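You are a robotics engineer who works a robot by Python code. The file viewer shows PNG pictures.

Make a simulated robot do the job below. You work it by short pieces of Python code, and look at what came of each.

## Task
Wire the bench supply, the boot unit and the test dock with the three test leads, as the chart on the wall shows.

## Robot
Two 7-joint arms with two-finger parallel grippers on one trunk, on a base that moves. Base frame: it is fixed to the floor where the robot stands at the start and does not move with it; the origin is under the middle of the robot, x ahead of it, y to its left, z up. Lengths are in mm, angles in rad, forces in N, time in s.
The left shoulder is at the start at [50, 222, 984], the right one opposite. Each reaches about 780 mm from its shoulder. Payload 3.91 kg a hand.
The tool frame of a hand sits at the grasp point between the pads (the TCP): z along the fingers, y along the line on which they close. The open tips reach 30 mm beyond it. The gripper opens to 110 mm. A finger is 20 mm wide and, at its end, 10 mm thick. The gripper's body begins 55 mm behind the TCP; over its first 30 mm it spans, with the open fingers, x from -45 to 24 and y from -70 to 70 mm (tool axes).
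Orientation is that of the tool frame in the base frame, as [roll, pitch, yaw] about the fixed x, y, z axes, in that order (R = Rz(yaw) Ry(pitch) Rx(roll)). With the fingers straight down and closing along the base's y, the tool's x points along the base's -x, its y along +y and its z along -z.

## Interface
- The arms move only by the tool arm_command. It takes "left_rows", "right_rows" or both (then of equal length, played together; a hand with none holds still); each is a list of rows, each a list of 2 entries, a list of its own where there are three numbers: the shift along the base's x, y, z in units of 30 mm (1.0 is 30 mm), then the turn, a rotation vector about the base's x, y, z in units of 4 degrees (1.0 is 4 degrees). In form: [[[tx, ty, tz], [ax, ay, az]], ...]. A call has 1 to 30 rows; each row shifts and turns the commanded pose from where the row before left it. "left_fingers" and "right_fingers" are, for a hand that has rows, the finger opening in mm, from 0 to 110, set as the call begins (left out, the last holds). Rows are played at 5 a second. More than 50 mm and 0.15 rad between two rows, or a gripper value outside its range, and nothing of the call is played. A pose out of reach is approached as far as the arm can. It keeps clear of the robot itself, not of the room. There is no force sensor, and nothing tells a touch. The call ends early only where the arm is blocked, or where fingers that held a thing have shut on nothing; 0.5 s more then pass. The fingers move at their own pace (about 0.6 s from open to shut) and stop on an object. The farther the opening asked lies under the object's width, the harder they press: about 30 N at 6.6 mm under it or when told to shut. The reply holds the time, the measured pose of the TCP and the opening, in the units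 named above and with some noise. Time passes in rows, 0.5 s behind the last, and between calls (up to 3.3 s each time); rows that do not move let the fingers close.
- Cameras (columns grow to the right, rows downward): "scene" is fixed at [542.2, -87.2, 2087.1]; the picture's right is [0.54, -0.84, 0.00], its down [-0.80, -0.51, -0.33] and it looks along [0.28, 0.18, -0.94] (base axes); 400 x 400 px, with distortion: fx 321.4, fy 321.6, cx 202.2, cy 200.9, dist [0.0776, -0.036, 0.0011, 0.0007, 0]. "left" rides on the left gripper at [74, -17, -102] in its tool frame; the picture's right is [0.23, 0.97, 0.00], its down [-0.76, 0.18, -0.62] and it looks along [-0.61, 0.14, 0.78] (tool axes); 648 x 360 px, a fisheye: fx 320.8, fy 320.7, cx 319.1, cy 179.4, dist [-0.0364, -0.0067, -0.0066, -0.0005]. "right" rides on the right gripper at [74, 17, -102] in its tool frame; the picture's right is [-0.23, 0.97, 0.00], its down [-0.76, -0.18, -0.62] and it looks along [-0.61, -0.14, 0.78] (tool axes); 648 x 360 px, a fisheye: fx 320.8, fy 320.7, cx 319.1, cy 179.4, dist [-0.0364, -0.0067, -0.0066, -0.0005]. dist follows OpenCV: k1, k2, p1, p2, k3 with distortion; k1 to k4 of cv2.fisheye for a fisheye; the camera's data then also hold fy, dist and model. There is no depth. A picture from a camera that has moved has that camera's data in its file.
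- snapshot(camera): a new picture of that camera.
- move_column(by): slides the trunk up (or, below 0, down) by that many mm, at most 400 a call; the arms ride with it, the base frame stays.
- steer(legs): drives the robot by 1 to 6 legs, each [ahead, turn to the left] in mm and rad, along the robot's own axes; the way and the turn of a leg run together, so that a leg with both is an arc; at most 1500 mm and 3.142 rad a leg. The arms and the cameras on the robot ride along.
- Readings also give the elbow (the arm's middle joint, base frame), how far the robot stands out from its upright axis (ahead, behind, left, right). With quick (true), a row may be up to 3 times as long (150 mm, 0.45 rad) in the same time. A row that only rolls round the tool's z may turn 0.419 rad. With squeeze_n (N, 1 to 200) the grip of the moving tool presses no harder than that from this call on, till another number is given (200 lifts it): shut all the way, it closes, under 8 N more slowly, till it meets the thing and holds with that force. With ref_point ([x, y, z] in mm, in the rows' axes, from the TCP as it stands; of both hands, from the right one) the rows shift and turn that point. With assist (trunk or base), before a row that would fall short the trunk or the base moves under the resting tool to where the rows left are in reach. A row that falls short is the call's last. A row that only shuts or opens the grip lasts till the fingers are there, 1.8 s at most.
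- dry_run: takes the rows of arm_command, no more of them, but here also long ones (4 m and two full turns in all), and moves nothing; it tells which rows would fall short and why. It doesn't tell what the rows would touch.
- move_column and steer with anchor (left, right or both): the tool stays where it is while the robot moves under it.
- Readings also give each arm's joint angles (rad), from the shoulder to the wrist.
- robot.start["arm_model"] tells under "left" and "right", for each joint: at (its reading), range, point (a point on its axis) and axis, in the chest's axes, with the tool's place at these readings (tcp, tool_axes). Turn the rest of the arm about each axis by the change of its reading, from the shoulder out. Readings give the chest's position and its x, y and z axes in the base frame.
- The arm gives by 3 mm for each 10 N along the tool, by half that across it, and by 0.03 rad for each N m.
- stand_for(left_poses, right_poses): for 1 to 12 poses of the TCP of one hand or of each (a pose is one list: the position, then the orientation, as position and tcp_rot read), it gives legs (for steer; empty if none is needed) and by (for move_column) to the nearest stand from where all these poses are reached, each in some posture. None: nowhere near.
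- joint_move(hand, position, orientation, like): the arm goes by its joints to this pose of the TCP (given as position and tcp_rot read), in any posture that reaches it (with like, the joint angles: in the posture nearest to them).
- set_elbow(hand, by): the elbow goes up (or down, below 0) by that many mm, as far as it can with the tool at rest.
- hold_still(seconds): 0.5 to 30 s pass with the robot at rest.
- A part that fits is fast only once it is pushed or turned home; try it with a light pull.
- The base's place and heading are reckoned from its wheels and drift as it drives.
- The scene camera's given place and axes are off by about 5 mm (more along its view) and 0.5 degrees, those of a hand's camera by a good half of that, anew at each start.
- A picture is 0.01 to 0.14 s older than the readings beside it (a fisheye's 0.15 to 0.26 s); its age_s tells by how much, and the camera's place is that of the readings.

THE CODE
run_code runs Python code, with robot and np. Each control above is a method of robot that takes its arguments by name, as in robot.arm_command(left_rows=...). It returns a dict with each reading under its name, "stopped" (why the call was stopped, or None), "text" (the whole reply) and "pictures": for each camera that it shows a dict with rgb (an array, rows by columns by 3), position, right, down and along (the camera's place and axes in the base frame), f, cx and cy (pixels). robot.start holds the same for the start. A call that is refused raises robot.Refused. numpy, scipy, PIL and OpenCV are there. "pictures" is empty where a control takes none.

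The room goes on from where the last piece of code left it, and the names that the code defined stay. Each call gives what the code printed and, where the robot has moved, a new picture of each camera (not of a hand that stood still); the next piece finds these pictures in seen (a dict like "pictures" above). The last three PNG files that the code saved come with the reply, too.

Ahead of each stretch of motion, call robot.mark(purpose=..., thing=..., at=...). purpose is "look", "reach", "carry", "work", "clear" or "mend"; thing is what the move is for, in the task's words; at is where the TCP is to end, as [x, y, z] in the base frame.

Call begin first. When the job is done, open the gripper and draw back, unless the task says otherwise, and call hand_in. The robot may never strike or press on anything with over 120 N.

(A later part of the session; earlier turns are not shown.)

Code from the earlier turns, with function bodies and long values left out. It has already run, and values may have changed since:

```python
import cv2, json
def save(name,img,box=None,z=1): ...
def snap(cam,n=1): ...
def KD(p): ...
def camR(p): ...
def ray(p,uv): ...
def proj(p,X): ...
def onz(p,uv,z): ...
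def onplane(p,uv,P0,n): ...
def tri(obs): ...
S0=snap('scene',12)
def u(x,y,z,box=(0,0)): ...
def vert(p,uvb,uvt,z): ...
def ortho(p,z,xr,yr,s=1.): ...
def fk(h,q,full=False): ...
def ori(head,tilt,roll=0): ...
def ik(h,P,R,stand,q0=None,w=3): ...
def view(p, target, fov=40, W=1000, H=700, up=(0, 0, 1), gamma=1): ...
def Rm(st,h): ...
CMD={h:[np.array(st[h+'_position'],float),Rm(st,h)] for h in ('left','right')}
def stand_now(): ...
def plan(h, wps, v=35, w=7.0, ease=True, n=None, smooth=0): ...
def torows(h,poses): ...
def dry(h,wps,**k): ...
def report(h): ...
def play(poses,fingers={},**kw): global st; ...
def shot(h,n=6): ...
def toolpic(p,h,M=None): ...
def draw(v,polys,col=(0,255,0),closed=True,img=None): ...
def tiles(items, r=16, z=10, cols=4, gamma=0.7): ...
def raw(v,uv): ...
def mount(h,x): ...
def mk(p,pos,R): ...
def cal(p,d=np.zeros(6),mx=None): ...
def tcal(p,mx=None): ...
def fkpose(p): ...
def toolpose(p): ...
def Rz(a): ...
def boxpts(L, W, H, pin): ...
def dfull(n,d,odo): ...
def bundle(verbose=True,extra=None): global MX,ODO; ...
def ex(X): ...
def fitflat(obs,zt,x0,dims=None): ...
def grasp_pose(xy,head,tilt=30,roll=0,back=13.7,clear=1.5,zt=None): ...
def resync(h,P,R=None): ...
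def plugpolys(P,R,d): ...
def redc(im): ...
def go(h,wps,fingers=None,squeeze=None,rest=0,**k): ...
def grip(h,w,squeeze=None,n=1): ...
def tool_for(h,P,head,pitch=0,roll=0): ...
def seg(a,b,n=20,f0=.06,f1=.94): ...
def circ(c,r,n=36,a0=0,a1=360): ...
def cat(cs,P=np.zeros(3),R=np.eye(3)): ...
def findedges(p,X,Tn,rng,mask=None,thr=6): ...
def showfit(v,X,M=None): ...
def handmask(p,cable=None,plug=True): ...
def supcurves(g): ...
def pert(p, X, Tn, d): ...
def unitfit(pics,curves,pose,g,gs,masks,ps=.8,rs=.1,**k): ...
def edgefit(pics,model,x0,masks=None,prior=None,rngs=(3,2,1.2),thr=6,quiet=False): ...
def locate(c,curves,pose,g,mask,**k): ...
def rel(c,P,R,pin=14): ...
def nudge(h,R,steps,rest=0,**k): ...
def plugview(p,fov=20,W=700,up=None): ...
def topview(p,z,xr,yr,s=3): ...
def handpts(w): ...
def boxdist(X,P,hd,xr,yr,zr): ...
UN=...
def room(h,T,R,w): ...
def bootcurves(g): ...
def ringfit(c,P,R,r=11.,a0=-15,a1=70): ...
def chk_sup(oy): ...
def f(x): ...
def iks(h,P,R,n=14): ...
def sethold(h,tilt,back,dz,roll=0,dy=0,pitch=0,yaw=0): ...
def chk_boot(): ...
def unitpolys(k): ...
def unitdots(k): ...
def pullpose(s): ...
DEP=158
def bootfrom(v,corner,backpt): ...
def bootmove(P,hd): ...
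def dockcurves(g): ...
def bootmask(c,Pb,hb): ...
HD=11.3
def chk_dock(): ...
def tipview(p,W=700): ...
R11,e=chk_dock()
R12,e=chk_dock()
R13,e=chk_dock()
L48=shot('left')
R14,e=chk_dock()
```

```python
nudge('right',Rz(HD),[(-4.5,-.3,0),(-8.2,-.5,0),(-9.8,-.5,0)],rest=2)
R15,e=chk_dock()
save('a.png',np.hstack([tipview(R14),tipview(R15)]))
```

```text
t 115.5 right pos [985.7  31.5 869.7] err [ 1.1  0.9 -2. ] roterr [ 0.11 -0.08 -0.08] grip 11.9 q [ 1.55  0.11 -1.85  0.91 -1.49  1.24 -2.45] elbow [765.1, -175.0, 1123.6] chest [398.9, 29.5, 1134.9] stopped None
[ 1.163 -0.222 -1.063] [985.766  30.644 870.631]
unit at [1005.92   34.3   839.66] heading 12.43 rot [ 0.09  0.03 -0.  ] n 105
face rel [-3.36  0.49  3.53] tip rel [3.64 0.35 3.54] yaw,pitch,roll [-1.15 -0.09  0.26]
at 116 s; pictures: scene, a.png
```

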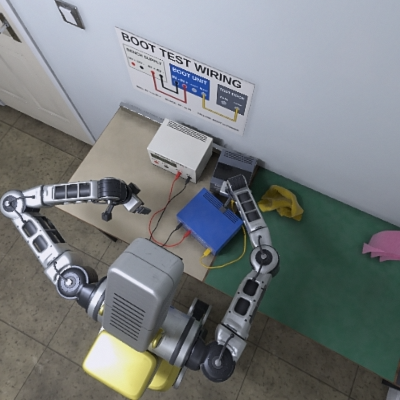

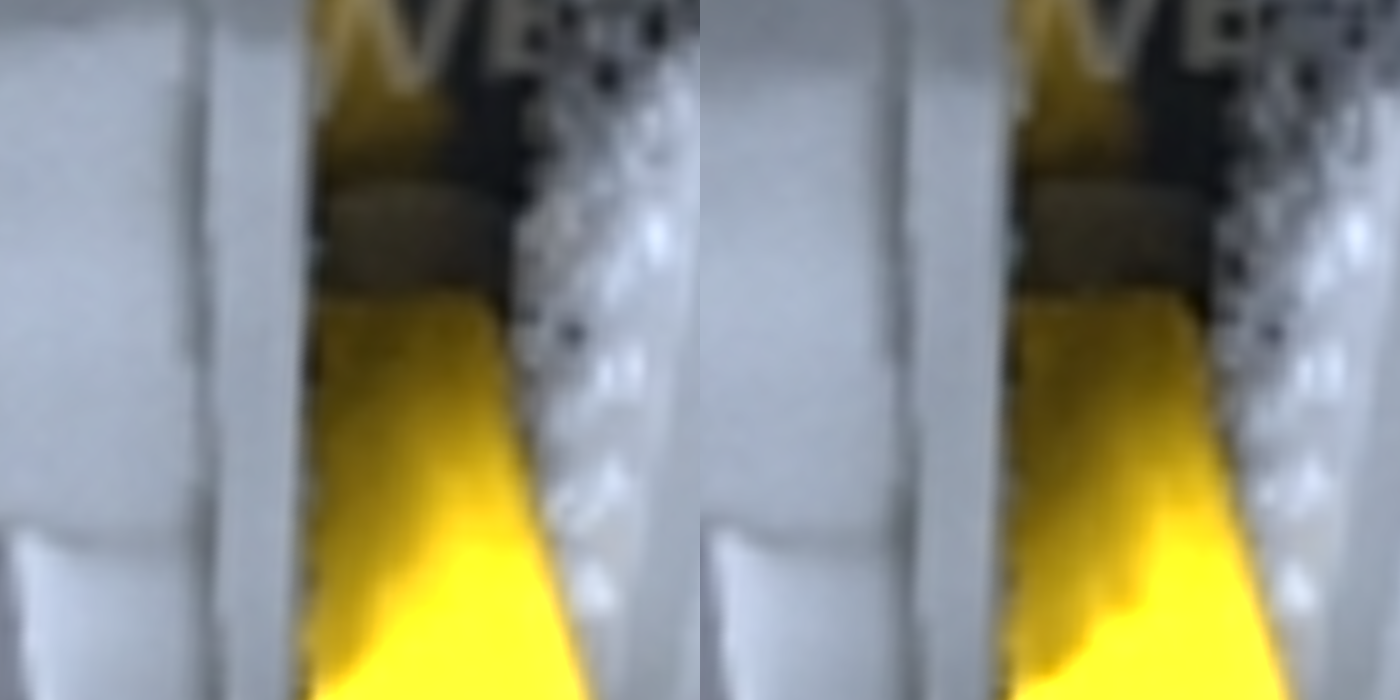

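```python
nudge('right',Rz(HD),[(-1.1,0,0)],rest=2)
R16,e=chk_dock()
save('a.png',np.hstack([tipview(R15),tipview(R16)]))
UN['dock']=(np.array([1012.5,-3.8,802]),12.3,(0,158),(0,150),(0,98)); UN['pad']=(np.array([1012.5,-3.8,802]),12.3,(22,100),(0,150),(0,105))
P0,R0_=CMD['right']
wps=[(P0+[-10,-2,35],R0_),(P0+[-12,-4,85],R0_),((880,-110,1060),ori(25,2))]
print([[room('right',p,r,28)[0][k][1] for k in('boot','dock')] for p,r in plan('right',wps,smooth=.7,v=28)])
```

```text
t 116.2 right pos [985.6  31.4 869.7] err [ 2.1  1.  -2. ] roterr [ 0.22 -0.06 -0.01] grip 11.9 q [ 1.55  0.12 -1.85  0.91 -1.49  1.24 -2.45] elbow [769.4, -177.4, 1123.3] chest [399.0, 29.6, 1134.9] stopped None
[ 2.15  -0.252 -1.072] [985.661  30.593 870.622]
unit at [1005.93   34.36  839.57] heading 12.53 rot [ 0.05 -0.06 -0.  ] n 103
face rel [-3.47  0.46  3.62] tip rel [3.53 0.31 3.65] yaw,pitch,roll [-1.24 -0.24  0.28]
[[30.9, 10.6], [28.4, 16.2], [31.6, 19.3], [38.5, 36.4], [46.5, 56.9], [56.5, 77.6], [69.1, 99.3], [82.7, 120.7], [96.4, 143.2], [111.0, 166.3], [126.9, 190.2], [135.7, 202.4]]
at 116 s; pictures: scene, a.png
```

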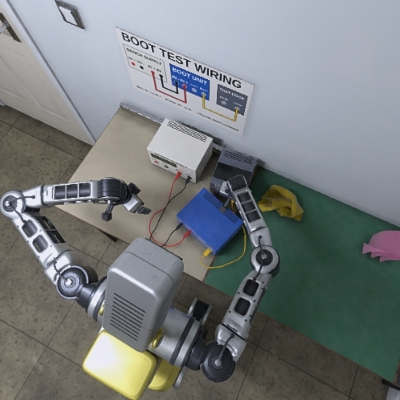

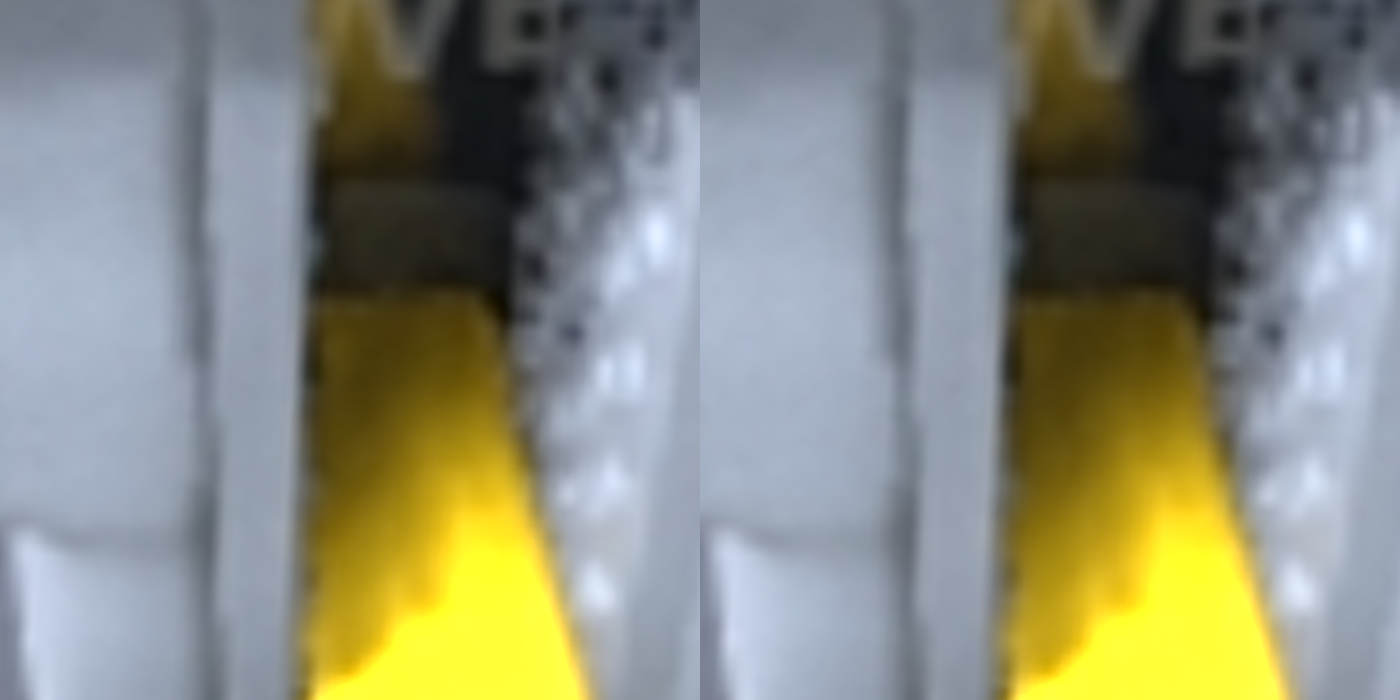

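```python
robot.mark(purpose='clear',thing='yellow test lead',at=[850,-130,1060])
grip('right',27)
go('right',wps[:2],smooth=.7,v=28,rest=1)
R17=shot('right',10); cr17=cal(R17)
save('a.png',view(cr17,(990,32,843),40,1200,900,gamma=.7)['rgb'])
```

```text
t 116.8 right pos [984.6  31.2 871.4] err [ 1.1  0.8 -0.3] roterr [ 0.23 -0.12 -0.01] grip 26.7 q [ 1.56  0.12 -1.85  0.93 -1.49  1.23 -2.44] elbow [768.7, -177.1, 1121.3] chest [398.5, 29.6, 1135.0] stopped None
t 118.2 right pos [971.8  27.  955.4] err [ 0.3  0.6 -1.3] roterr [ 0.23 -0.12 -0.01] grip 26.7 q [ 1.71  0.19 -1.79  1.07 -1.44  1.37 -2.38] elbow [764.0, -198.5, 1170.6] chest [398.5, 29.6, 1134.9] stopped None
at 118 s; pictures: scene, right, a.png
```

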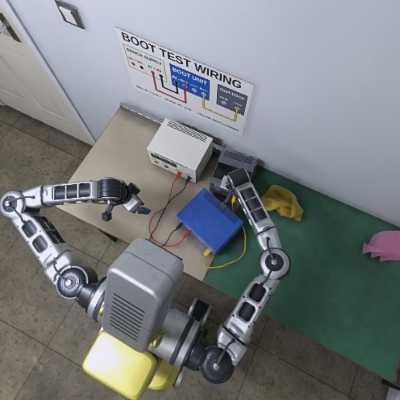

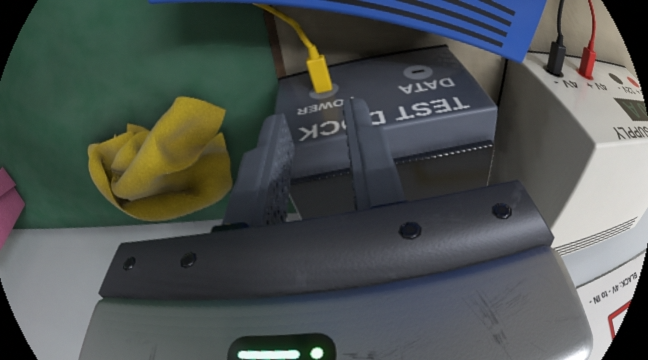

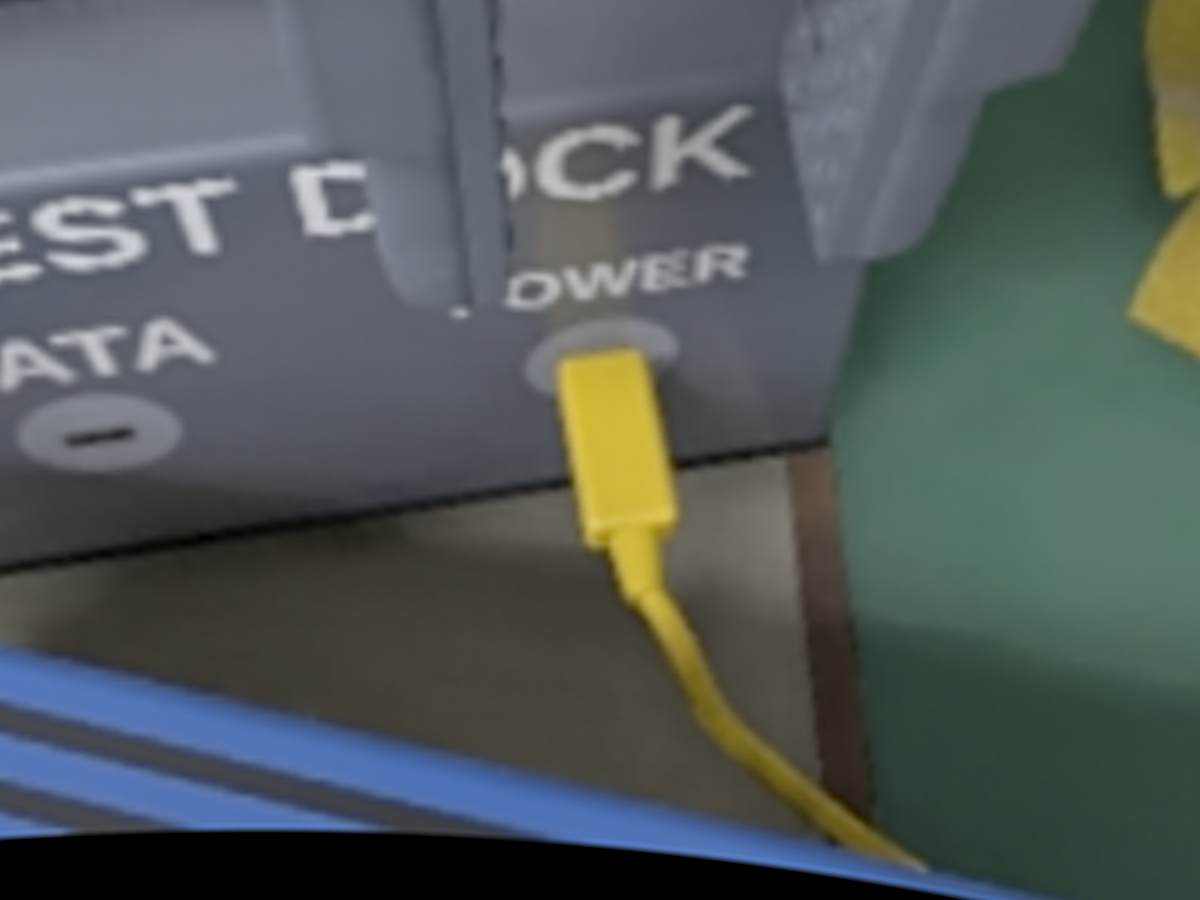

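```python
go('right',[((810,-140,1060),ori(25,4))],fingers=110,v=32,rest=1)
R18=shot('right',8); L49=shot('left',8); S8=snap('scene',10)
save('a.png',np.hstack([cv2.resize(s['rgb'][110:280,130:310],None,fx=4.5,fy=4.5,interpolation=cv2.INTER_CUBIC) for s in (S0,S8)]))
c49=cal(L49)
save('b.png',np.vstack([view(c49,(775,85,840),50,1400,520)['rgb'],view(c49,(965,290,860),40,1400,520)['rgb']]))
def topmodel(x,i): return cat([seg((0,0,0),(0,208.5,0),30),seg((0,208.5,0),(DEP,208.5,0),30),seg((DEP,208.5,0),(DEP,0,0),30),seg((DEP,0,0),(0,0,0),30)],np.r_[x[:2],897]-Rz(x[2])@[DEP/2,104.25,0],Rz(x[2]))
a,_=edgefit([S0],topmodel,[885,74,5.5],quiet=True,rngs=(2,1.5)); b,_=edgefit([S8],topmodel,[848,72,-11],quiet=True,rngs=(2,1.5))
print('boot unit by the scene camera',a,b,'shift',np.linalg.norm(a[:2]-b[:2]),'turn',b[2]-a[2])
```

```text
t 120.6 right pos [ 811.4 -140.8 1058.9] err [ 1.4 -0.8 -1.1] roterr [ 0.17 -0.44  0.01] grip 109.8 q [ 2.04  0.94 -1.74  1.99 -1.28  1.59 -2.45] elbow [660.0, -397.4, 1218.8] chest [399.2, 28.8, 1132.5] stopped None
boot unit by the scene camera [884.262  75.399   5.823] [847.981  74.256 -10.788] shift 36.29908562967936 turn -16.61135771140237
at 121 s; pictures: scene, right, a.png, b.png
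```

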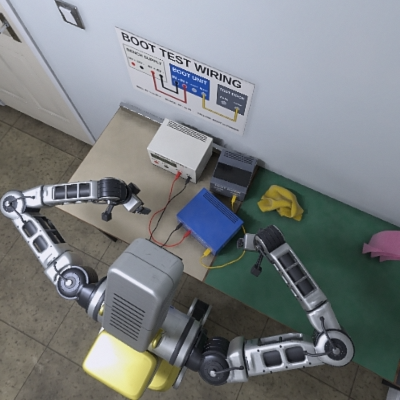

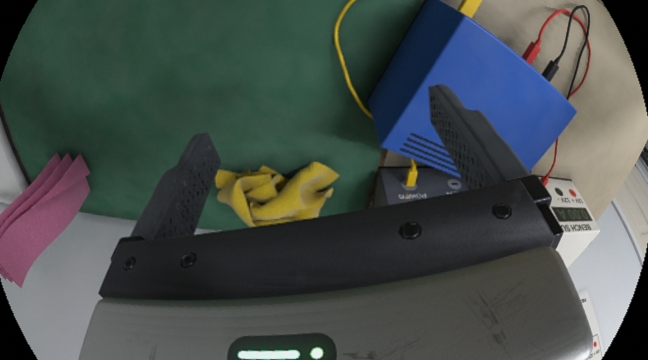

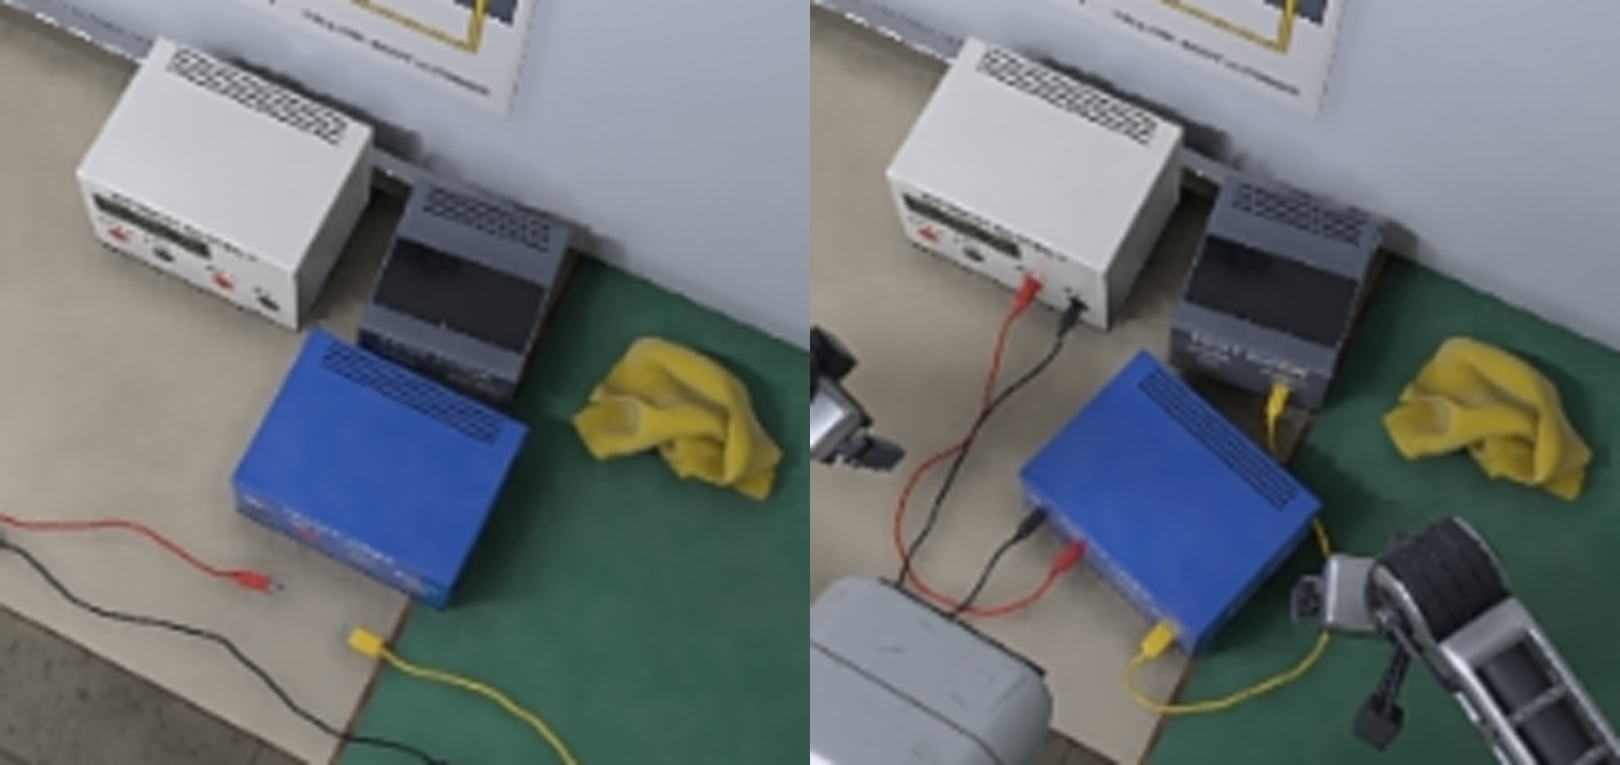

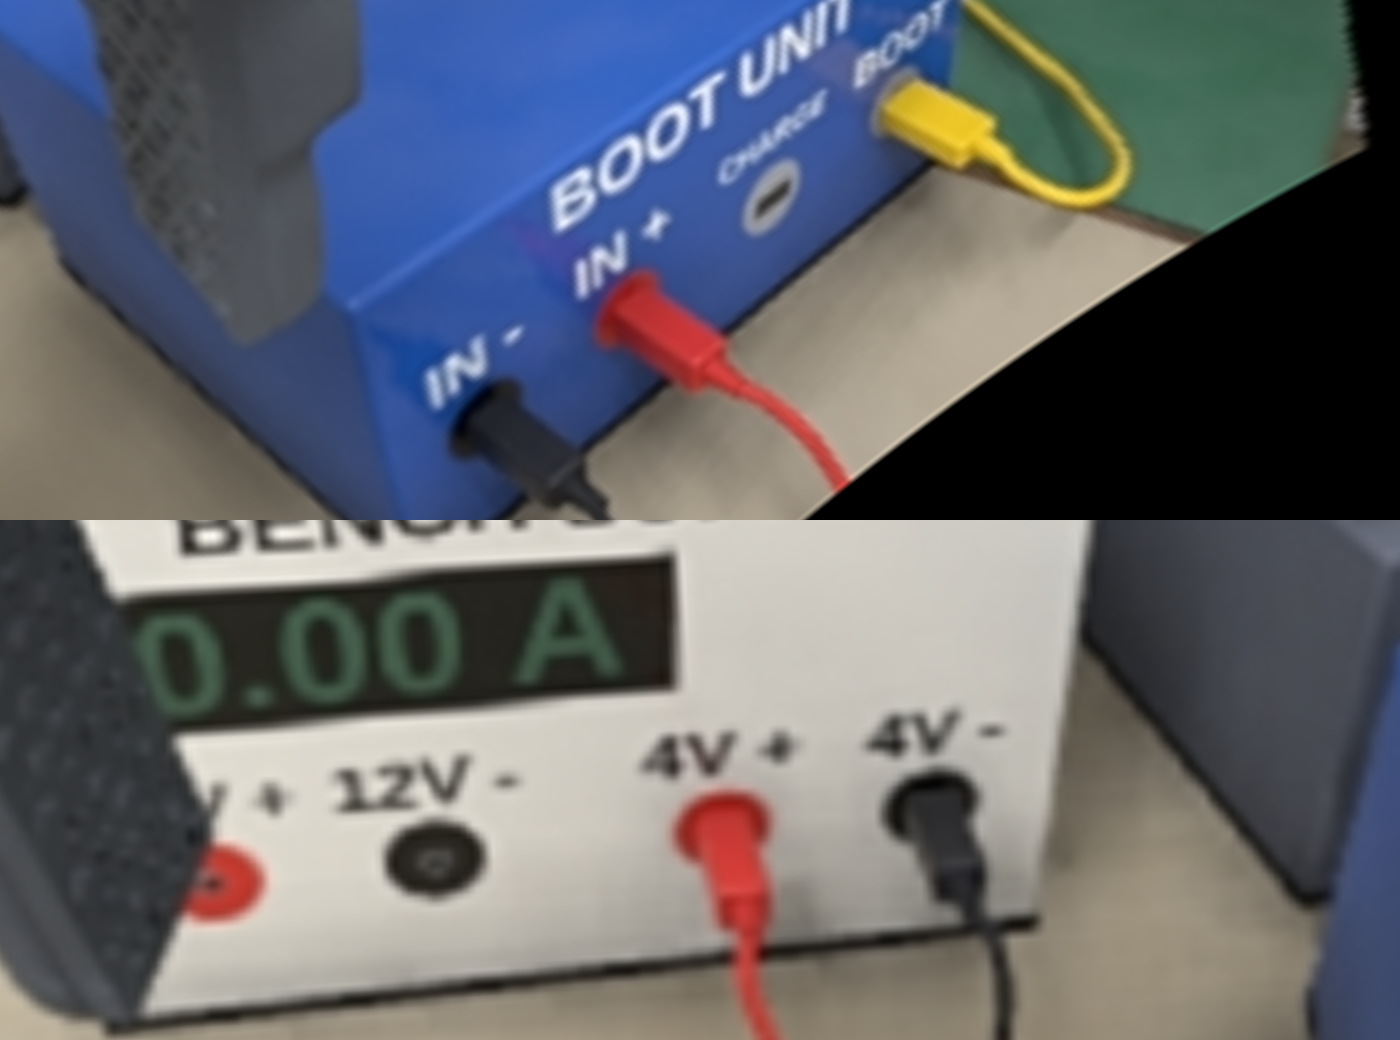

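Request:
hand_in()

```text
Handed in.
```

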